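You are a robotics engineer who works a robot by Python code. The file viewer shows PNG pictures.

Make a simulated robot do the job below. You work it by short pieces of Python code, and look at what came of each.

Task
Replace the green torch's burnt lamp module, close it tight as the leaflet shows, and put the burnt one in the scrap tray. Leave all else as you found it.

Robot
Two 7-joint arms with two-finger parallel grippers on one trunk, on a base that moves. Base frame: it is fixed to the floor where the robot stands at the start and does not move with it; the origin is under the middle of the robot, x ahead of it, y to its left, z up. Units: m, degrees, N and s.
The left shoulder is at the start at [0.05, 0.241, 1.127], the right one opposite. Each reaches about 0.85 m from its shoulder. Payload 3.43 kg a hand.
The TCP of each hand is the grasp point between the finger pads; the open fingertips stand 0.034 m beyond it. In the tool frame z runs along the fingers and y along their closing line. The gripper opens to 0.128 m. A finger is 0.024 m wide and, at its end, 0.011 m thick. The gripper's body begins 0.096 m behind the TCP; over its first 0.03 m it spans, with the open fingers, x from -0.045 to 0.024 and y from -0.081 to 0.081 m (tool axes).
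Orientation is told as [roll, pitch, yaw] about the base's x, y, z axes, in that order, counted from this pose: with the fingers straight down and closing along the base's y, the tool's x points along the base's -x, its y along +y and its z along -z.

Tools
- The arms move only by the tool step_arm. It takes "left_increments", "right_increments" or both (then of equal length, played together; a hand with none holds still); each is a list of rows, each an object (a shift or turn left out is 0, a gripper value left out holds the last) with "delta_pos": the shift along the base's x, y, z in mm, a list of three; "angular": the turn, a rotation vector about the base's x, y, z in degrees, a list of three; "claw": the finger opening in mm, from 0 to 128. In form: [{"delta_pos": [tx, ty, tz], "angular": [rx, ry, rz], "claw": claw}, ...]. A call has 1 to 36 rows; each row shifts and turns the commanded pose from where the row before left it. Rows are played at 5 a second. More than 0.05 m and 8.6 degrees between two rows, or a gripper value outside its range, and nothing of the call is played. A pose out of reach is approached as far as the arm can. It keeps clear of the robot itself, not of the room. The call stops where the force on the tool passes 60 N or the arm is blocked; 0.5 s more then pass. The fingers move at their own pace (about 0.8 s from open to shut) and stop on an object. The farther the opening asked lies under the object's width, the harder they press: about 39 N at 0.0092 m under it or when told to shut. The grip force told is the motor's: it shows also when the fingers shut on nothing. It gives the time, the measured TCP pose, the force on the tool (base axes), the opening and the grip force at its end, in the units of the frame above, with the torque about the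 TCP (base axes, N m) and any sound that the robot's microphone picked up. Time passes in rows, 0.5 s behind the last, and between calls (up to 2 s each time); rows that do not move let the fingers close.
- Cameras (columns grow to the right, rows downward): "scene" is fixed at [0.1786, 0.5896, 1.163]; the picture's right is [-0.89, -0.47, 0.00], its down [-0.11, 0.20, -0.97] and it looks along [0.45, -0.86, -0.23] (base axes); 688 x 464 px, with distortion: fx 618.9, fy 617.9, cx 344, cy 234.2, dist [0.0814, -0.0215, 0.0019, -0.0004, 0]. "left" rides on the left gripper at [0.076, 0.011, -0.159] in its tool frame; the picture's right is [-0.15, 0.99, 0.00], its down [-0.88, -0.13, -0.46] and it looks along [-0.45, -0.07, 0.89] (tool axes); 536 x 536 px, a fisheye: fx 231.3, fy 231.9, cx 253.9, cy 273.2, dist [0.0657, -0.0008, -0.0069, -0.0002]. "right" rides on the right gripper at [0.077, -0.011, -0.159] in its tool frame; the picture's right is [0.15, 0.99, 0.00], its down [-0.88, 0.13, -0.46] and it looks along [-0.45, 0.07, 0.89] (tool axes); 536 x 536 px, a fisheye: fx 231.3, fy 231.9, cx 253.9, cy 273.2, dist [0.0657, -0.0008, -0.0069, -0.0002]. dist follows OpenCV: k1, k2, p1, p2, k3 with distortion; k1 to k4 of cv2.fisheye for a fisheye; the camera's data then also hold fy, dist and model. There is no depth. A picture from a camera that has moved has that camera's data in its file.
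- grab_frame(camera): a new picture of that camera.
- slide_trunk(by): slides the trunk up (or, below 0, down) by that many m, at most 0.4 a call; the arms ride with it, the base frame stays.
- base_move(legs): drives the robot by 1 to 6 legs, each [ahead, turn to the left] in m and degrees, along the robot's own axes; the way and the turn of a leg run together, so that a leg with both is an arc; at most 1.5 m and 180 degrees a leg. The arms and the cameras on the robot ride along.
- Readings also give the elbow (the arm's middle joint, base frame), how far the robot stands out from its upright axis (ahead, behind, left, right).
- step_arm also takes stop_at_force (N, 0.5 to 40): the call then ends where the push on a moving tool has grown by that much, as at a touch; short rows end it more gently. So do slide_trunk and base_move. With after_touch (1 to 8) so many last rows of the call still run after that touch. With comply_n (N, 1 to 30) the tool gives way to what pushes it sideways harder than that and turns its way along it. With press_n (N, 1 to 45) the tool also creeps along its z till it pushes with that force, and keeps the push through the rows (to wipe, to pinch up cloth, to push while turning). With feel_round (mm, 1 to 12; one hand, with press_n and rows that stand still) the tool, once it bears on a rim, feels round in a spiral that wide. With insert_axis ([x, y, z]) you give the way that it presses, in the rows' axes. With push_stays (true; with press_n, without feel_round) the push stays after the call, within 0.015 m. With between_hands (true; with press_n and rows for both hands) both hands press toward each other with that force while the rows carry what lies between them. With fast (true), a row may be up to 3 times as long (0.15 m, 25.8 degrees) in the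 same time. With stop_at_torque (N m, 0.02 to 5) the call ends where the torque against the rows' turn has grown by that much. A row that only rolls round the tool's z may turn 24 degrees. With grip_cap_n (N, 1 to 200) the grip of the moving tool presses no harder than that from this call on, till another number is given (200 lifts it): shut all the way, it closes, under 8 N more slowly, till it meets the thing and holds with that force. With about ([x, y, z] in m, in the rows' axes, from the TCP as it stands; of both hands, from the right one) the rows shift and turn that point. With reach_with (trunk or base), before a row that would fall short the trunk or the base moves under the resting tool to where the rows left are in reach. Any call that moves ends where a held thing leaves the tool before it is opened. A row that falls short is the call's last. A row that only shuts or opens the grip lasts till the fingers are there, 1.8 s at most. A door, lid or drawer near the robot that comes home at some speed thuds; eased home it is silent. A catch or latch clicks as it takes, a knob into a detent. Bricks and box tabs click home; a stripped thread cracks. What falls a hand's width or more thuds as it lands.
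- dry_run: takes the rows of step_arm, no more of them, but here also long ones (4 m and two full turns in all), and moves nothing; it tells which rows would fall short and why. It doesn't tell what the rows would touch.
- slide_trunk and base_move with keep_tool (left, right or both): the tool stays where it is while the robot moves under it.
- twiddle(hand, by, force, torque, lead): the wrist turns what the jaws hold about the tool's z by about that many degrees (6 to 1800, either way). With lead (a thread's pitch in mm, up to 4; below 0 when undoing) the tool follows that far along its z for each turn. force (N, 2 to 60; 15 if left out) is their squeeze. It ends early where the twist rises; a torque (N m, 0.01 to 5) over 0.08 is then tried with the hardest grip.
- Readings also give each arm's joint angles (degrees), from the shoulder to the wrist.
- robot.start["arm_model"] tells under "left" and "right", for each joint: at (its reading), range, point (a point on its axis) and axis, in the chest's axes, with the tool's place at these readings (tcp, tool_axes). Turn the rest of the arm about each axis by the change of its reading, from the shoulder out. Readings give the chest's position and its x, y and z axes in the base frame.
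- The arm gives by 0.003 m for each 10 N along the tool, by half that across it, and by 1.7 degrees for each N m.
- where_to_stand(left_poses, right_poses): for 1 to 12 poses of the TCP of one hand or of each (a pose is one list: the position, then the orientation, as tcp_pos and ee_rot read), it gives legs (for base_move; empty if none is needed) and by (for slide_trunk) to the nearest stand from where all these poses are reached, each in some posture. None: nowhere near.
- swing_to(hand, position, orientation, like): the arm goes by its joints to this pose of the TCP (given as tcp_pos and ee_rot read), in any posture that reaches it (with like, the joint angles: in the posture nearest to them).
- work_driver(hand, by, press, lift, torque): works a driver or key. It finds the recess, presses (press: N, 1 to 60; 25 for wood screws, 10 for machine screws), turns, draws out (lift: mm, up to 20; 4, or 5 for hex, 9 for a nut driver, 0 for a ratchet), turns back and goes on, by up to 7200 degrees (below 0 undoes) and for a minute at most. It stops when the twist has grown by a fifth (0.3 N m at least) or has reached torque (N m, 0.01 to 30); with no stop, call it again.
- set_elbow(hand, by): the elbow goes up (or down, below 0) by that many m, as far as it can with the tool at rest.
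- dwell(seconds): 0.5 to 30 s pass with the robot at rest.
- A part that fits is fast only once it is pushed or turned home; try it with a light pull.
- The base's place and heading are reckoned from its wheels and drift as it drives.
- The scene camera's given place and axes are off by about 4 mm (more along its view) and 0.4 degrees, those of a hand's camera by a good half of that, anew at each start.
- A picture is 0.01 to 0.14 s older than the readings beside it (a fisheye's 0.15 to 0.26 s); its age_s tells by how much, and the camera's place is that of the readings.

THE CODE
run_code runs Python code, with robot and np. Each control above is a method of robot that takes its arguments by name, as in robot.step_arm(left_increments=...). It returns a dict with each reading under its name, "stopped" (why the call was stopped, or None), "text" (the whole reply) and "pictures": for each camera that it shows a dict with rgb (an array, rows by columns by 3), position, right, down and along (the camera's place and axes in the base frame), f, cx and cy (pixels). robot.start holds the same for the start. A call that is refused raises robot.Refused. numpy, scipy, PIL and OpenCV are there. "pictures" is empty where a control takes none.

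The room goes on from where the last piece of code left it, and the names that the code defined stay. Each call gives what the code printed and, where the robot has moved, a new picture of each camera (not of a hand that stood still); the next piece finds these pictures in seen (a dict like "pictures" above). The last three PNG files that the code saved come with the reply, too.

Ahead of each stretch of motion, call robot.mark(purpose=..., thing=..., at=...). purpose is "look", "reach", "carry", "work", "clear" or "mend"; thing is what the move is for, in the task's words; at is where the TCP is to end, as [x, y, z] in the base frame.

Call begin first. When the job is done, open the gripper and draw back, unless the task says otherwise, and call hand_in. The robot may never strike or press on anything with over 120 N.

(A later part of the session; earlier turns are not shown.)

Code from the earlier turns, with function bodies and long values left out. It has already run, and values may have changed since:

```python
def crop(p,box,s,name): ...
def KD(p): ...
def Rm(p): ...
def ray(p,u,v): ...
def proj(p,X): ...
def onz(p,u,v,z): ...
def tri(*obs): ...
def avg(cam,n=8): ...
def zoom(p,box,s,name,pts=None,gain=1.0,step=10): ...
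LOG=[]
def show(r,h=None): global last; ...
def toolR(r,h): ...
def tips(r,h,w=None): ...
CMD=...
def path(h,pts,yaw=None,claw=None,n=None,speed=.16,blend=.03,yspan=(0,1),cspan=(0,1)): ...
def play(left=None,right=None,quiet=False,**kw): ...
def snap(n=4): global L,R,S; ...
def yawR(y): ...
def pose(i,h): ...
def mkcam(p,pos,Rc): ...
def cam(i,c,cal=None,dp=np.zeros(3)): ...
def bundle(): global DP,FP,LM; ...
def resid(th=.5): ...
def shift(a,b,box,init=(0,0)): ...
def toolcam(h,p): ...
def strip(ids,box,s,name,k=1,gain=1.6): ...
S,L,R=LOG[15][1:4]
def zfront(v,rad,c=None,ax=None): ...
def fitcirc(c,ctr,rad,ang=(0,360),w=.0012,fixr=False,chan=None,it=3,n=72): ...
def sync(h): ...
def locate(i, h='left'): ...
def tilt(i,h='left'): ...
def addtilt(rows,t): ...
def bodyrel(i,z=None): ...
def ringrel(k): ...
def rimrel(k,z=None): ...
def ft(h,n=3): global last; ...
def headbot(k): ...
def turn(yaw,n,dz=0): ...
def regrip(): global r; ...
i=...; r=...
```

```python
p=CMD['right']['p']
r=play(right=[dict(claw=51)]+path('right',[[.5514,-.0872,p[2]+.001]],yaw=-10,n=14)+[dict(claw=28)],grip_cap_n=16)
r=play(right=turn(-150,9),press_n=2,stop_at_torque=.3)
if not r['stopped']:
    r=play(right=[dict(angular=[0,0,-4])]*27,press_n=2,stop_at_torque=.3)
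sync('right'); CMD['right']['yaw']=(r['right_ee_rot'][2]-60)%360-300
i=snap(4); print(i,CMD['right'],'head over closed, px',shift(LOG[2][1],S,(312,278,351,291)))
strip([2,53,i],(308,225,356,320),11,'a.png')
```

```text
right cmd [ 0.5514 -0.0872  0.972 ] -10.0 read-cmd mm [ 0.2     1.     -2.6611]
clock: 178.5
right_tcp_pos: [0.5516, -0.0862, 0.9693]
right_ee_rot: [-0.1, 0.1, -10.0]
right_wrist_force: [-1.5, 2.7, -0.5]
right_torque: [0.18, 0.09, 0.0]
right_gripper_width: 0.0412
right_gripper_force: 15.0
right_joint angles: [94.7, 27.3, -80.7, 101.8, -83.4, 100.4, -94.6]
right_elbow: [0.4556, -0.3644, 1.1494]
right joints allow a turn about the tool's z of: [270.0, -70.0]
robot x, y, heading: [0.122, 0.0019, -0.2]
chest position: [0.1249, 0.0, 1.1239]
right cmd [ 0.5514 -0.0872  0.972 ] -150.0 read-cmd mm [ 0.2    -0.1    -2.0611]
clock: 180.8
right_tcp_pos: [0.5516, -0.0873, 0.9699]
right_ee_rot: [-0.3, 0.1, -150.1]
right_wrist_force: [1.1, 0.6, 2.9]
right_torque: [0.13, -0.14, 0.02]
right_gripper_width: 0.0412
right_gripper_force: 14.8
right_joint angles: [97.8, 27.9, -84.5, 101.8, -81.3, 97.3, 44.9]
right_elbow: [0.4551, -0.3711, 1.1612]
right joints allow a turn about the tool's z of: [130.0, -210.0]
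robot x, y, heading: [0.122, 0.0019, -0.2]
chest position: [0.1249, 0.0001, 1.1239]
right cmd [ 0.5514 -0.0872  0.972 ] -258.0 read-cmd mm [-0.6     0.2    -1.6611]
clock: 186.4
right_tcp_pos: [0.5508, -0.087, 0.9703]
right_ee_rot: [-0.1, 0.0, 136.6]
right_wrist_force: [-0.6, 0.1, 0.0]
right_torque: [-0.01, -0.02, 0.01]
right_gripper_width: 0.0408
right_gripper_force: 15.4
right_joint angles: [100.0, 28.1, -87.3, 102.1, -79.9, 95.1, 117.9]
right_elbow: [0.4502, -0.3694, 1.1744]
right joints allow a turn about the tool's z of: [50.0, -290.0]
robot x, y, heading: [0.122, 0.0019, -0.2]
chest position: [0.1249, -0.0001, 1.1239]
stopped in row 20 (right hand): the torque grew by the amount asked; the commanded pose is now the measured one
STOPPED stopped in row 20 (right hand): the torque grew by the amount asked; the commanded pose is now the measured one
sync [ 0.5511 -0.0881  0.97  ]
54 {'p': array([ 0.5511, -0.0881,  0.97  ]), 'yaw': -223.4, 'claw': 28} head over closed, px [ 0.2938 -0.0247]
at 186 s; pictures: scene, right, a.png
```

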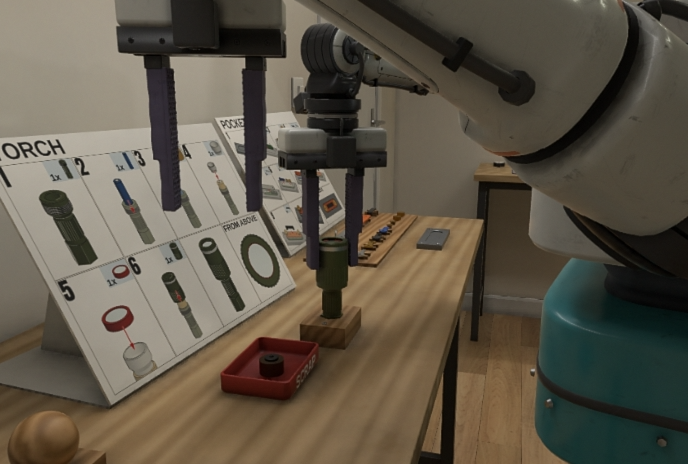

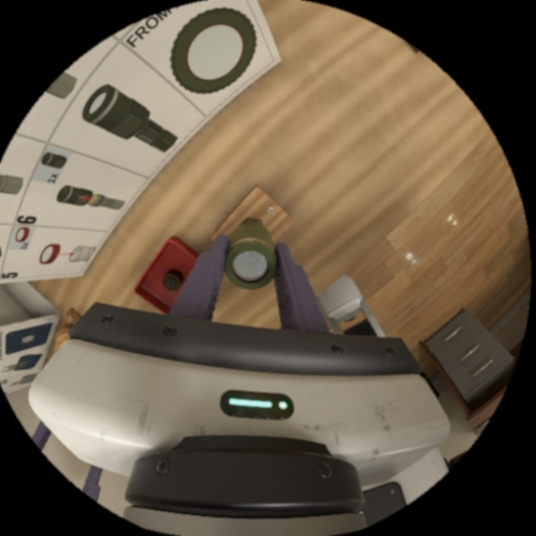

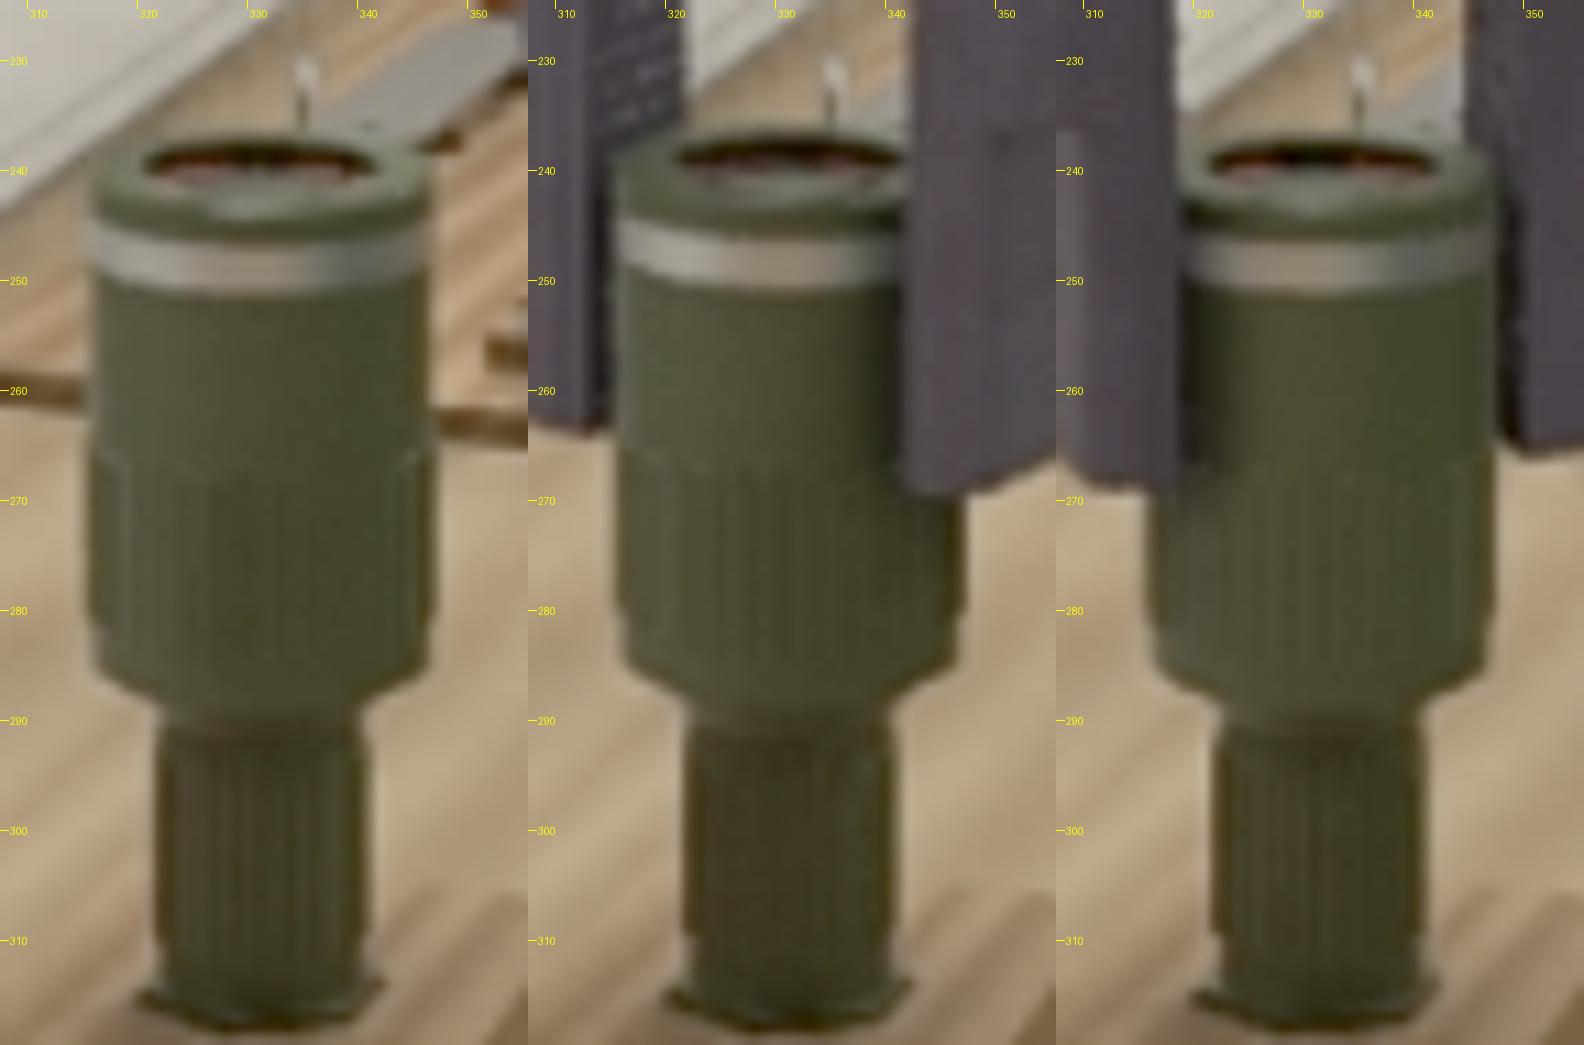

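```python
for k in range(8):
    r=robot.step_arm(right_increments=[dict(angular=[0,0,-1.0],claw=28)],grip_cap_n=24); CMD['right']['yaw']-=1
    print(k,r['right_ee_rot'],r['right_torque'],r['right_wrist_force'],r['right_gripper_force'],r['stopped'],[l for l in r['text'].split('\n') if 'sound' in l or 'heard' in l])
    if r['right_torque'][2]>.45: break
show(r,'right')
```

```text
0 [-0.2, 0.0, 135.8] [-0.05, -0.02, 0.02] [1.0, 0.2, 0.4] 22.3 None []
1 [-0.2, 0.1, 134.9] [-0.02, 0.01, 0.04] [0.0, 0.6, -0.1] 22.7 None []
2 [-0.1, 0.1, 134.2] [-0.02, 0.03, 0.18] [0.6, 1.2, -0.4] 22.7 None []
3 [-0.1, 0.0, 133.8] [-0.04, 0.04, 0.39] [0.3, 0.6, 0.1] 22.4 None []
4 [0.0, 0.2, 133.1] [0.02, 0.0, 0.56] [0.3, -0.3, 0.0] 22.3 None []
clock: 188.8
right_tcp_pos: [0.5511, -0.0873, 0.97]
right_ee_rot: [0.0, 0.2, 133.1]
right_wrist_force: [0.3, -0.3, 0.0]
right_torque: [0.02, 0.0, 0.56]
right_gripper_width: 0.0405
right_gripper_force: 22.3
right_joint angles: [100.2, 27.8, -87.5, 102.0, -79.8, 95.2, 121.6]
right_elbow: [0.454, -0.3711, 1.1756]
right joints allow a turn about the tool's z of: [50.0, -290.0]
robot x, y, heading: [0.122, 0.0019, -0.2]
chest position: [0.1249, -0.0001, 1.1239]
at 189 s; pictures: scene, right
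```

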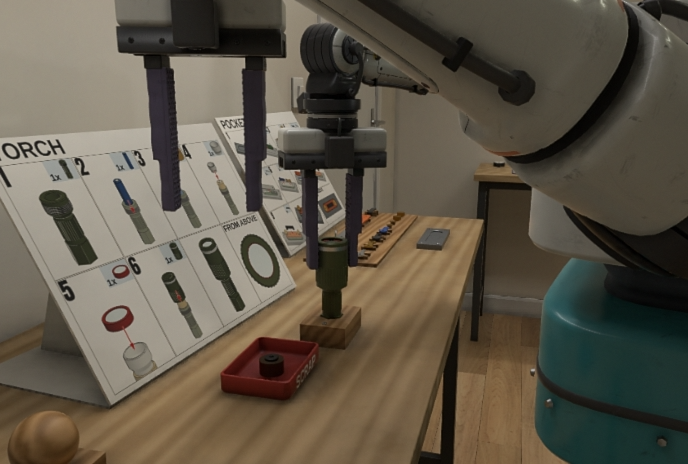

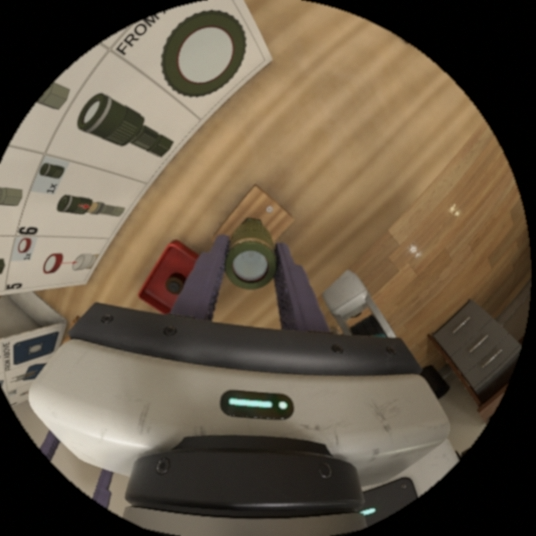

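```python
r=robot.step_arm(right_increments=[dict(angular=[0,0,-1.0],claw=28)]); CMD['right']['yaw']-=1; show(r,'right')
```

```text
clock: 189.4
right_tcp_pos: [0.551, -0.0871, 0.9699]
right_ee_rot: [-0.1, 0.2, 132.0]
right_wrist_force: [0.7, 0.2, 0.0]
right_torque: [0.01, 0.0, 0.53]
right_gripper_width: 0.0409
right_gripper_force: 22.6
right_joint angles: [100.2, 27.8, -87.6, 102.0, -79.8, 95.1, 122.7]
right_elbow: [0.454, -0.3711, 1.1756]
right joints allow a turn about the tool's z of: [50.0, -290.0]
robot x, y, heading: [0.122, 0.0019, -0.2]
chest position: [0.1249, -0.0001, 1.1239]
at 189 s; pictures: scene
```

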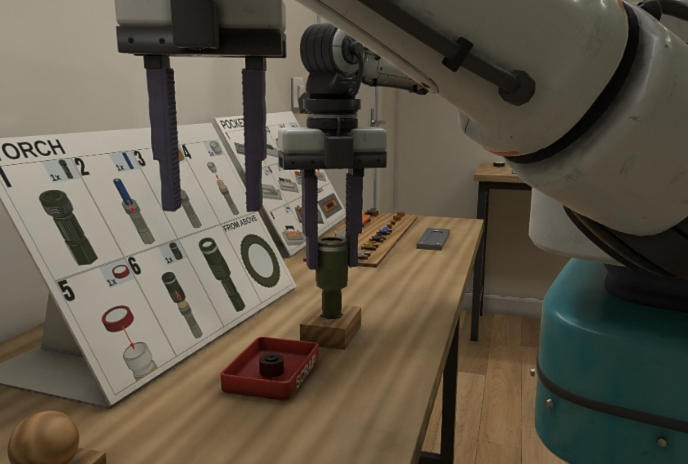

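```python
for k in range(3):
    r=robot.step_arm(right_increments=([dict(claw=26)] if k==0 else [])+[dict(angular=[0,0,-1.0])],grip_cap_n=38); CMD['right']['yaw']-=1
    print(k,r['right_ee_rot'],r['right_torque'],r['right_wrist_force'],r['right_gripper_width'],r['right_gripper_force'],r['stopped'])
    if r['right_torque'][2]>.68: break
show(r,'right')
```

```text
0 [0.0, 0.2, 131.3] [0.0, 0.0, 0.76] [1.0, -0.3, -0.2] 0.0407 38.0 None
clock: 190.2
right_tcp_pos: [0.5509, -0.0869, 0.9699]
right_ee_rot: [0.0, 0.2, 131.3]
right_wrist_force: [1.0, -0.3, -0.2]
right_torque: [0.0, 0.0, 0.76]
right_gripper_width: 0.0407
right_gripper_force: 38.0
right_joint angles: [100.3, 27.7, -87.6, 102.0, -79.8, 95.1, 123.4]
right_elbow: [0.4535, -0.3684, 1.1759]
right joints allow a turn about the tool's z of: [50.0, -290.0]
robot x, y, heading: [0.122, 0.0019, -0.2]
chest position: [0.1249, -0.0001, 1.1239]
at 190 s; pictures: scene
```

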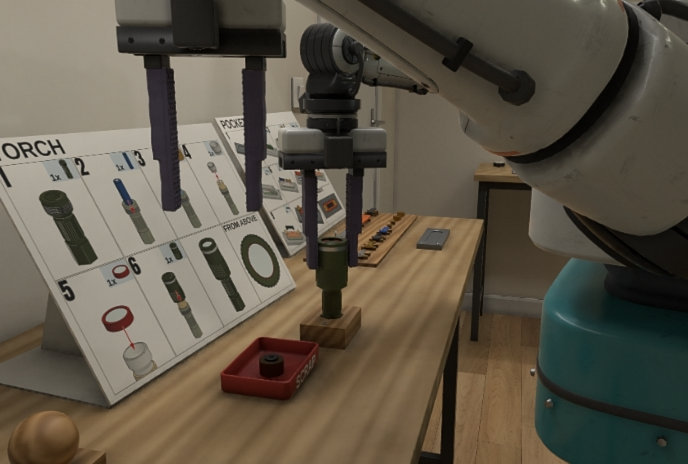

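```python
sync('right'); p=CMD['right']['p'].copy()
robot.mark(purpose='clear',thing="green torch's head",at=[.49,-.17,1.10])
r=play(right=[dict(claw=58)])
r=play(right=path('right',[[p[0],p[1],1.06],[.49,-.17,1.10]],claw=90,n=9,blend=.03,cspan=(.2,1)))
i=snap(6); print('head',shift(LOG[2][1],S,(312,278,351,291)),shift(LOG[2][1],S,(319,243,338,253)),'body',shift(LOG[2][1],S,(319,305,344,314)),'tray',shift(LOG[2][1],S,(216,378,296,404)))
strip([1,i],(300,225,365,335),9,'a.png')
zoom(S,(205,200,460,410),5,'b.png',gain=1.2,step=50)
strip([2,i],(275,0,345,90),10,'c.png',k=2,gain=1.3)
```

```text
sync [ 0.5506 -0.0868  0.9703]
right cmd [ 0.5506 -0.0868  0.9703] -230.4 read-cmd mm [ 0.4867 -0.4836 -0.4119]
clock: 191.0
right_tcp_pos: [0.5511, -0.0873, 0.9699]
right_ee_rot: [0.0, -0.3, 129.9]
right_wrist_force: [-0.2, -0.8, 0.0]
right_mean force: [0.1, -0.02, 0.28]
right_torque: [-0.01, -0.02, 0.02]
right_gripper_width: 0.0574
right_gripper_force: 0.1
right_joint angles: [100.2, 28.0, -87.5, 101.9, -79.6, 94.9, 124.6]
right_elbow: [0.4507, -0.37, 1.176]
right joints allow a turn about the tool's z of: [50.0, -290.0]
robot x, y, heading: [0.122, 0.0019, -0.2]
chest position: [0.1249, -0.0001, 1.1239]
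right cmd [ 0.49 -0.17  1.1 ] -230.4 read-cmd mm [ 3.8  0.7 -0.3]
clock: 193.3
right_tcp_pos: [0.4938, -0.1693, 1.0997]
right_ee_rot: [-0.2, 0.0, 129.7]
right_wrist_force: [-0.5, 0.2, -0.1]
right_torque: [-0.02, 0.02, 0.01]
right_gripper_width: 0.0884
right_gripper_force: 0.0
right_joint angles: [119.7, 42.4, -85.1, 108.8, -60.5, 105.3, 121.5]
right_elbow: [0.3822, -0.4367, 1.2455]
right joints allow a turn about the tool's z of: [80.0, -290.0]
robot x, y, heading: [0.122, 0.0019, -0.2]
chest position: [0.1249, 0.0, 1.1241]
head [ 0.0014 -0.0434] [-0.1174  0.0075] body [ 0.0448 -0.0357] tray [0.1212 0.0981]
at 193 s; pictures: scene, right, a.png, b.png, c.png
```

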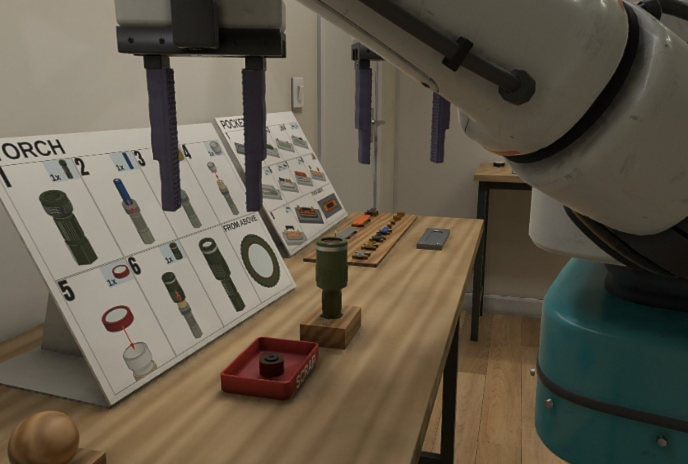

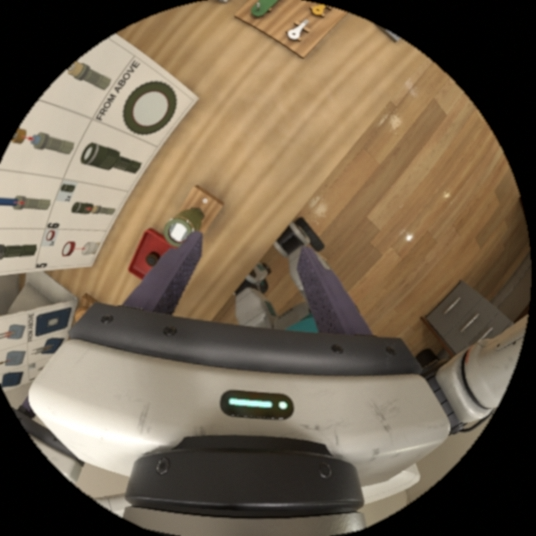

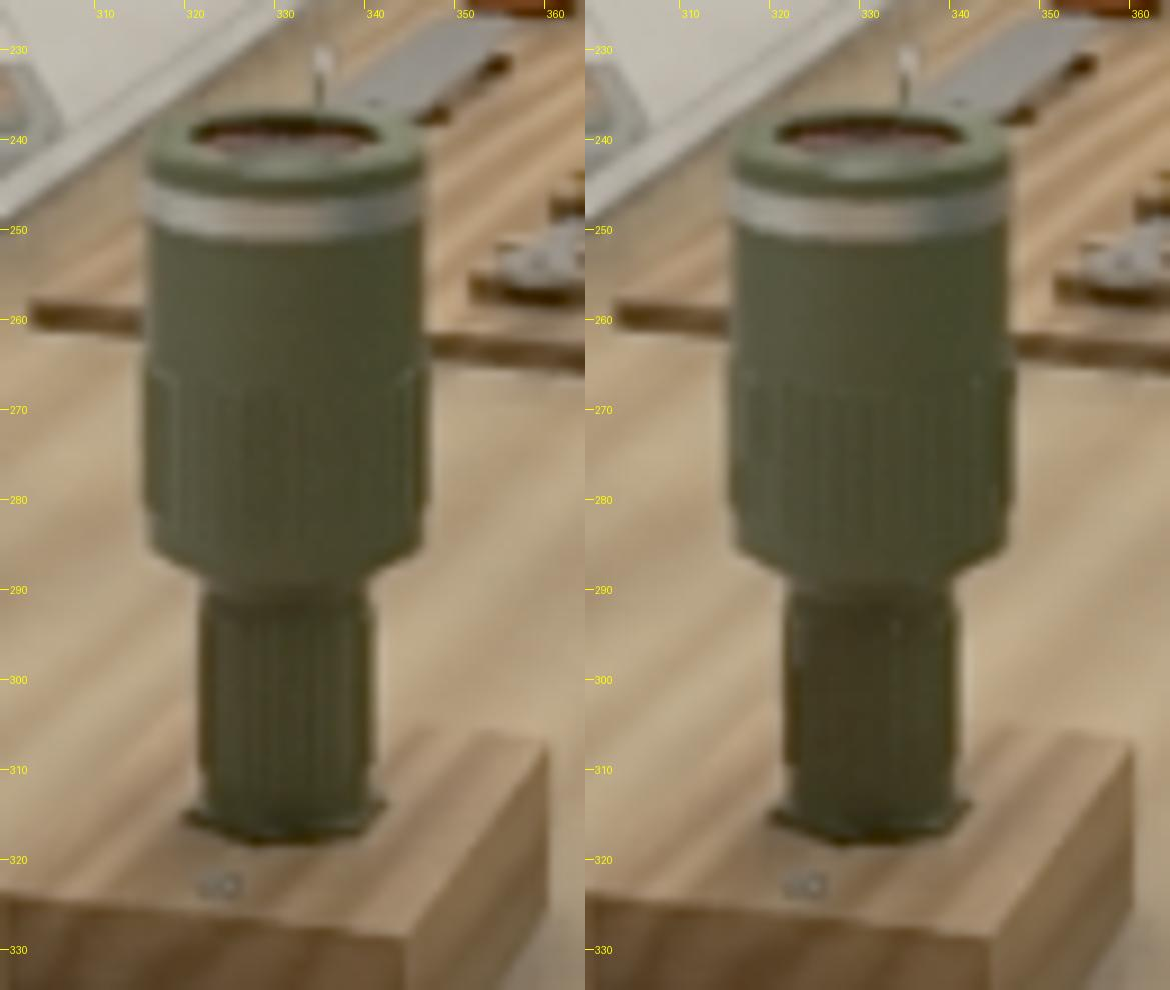

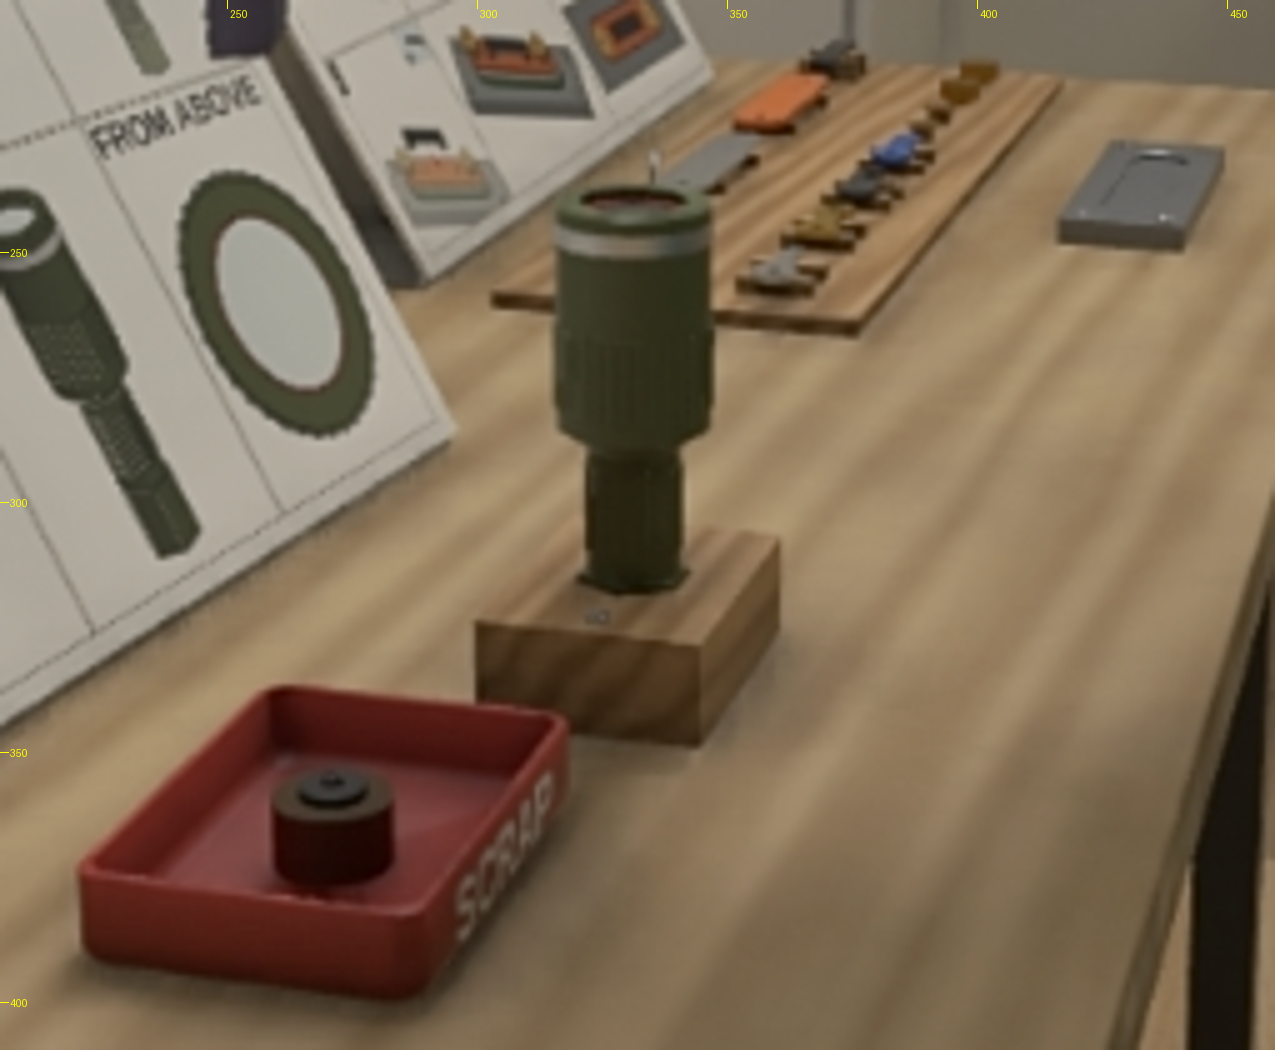

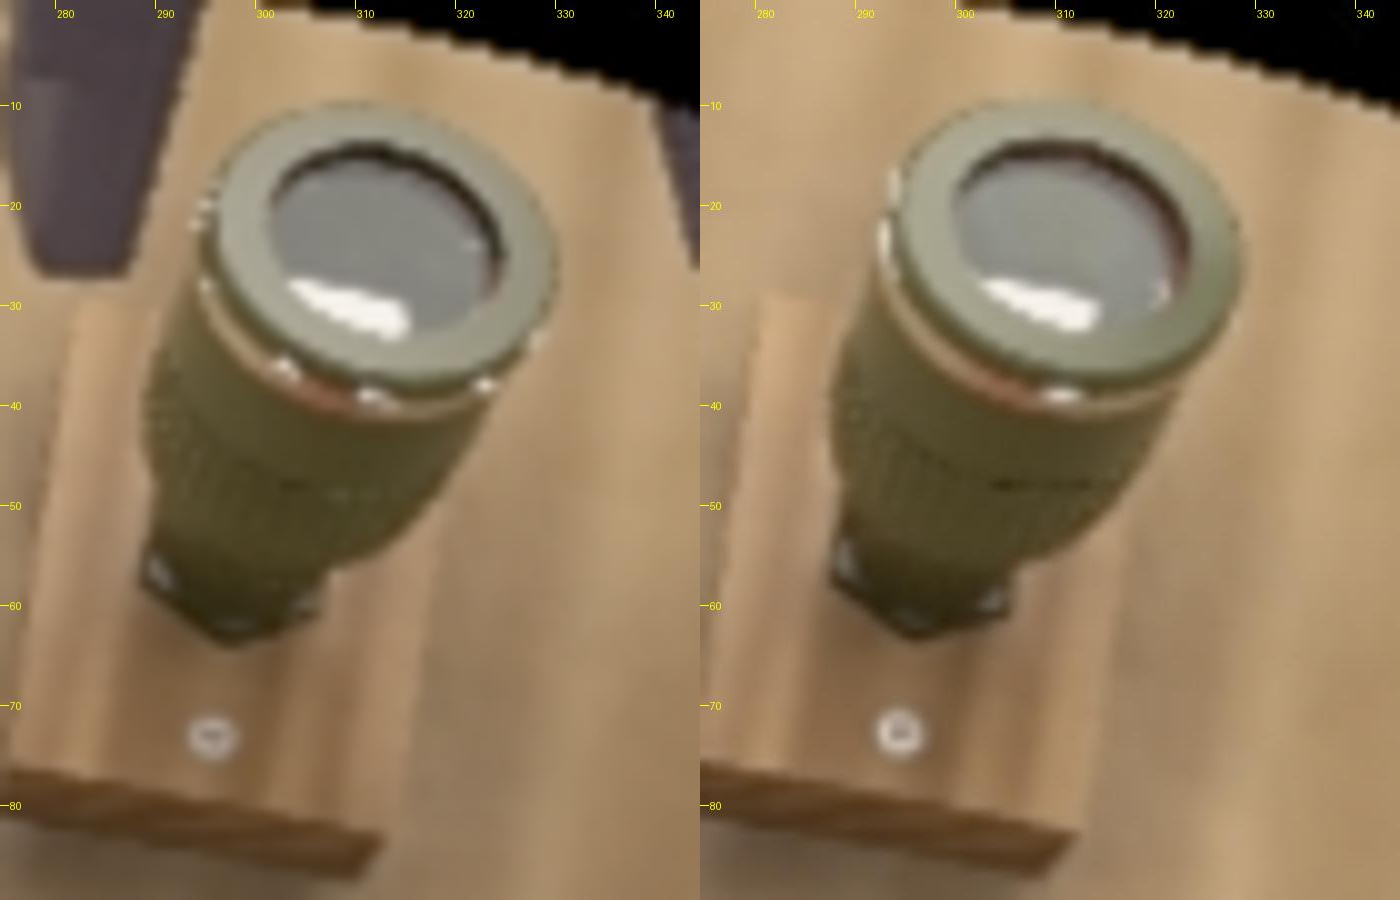

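Request:
hand_in()

```text
Handed in.
```

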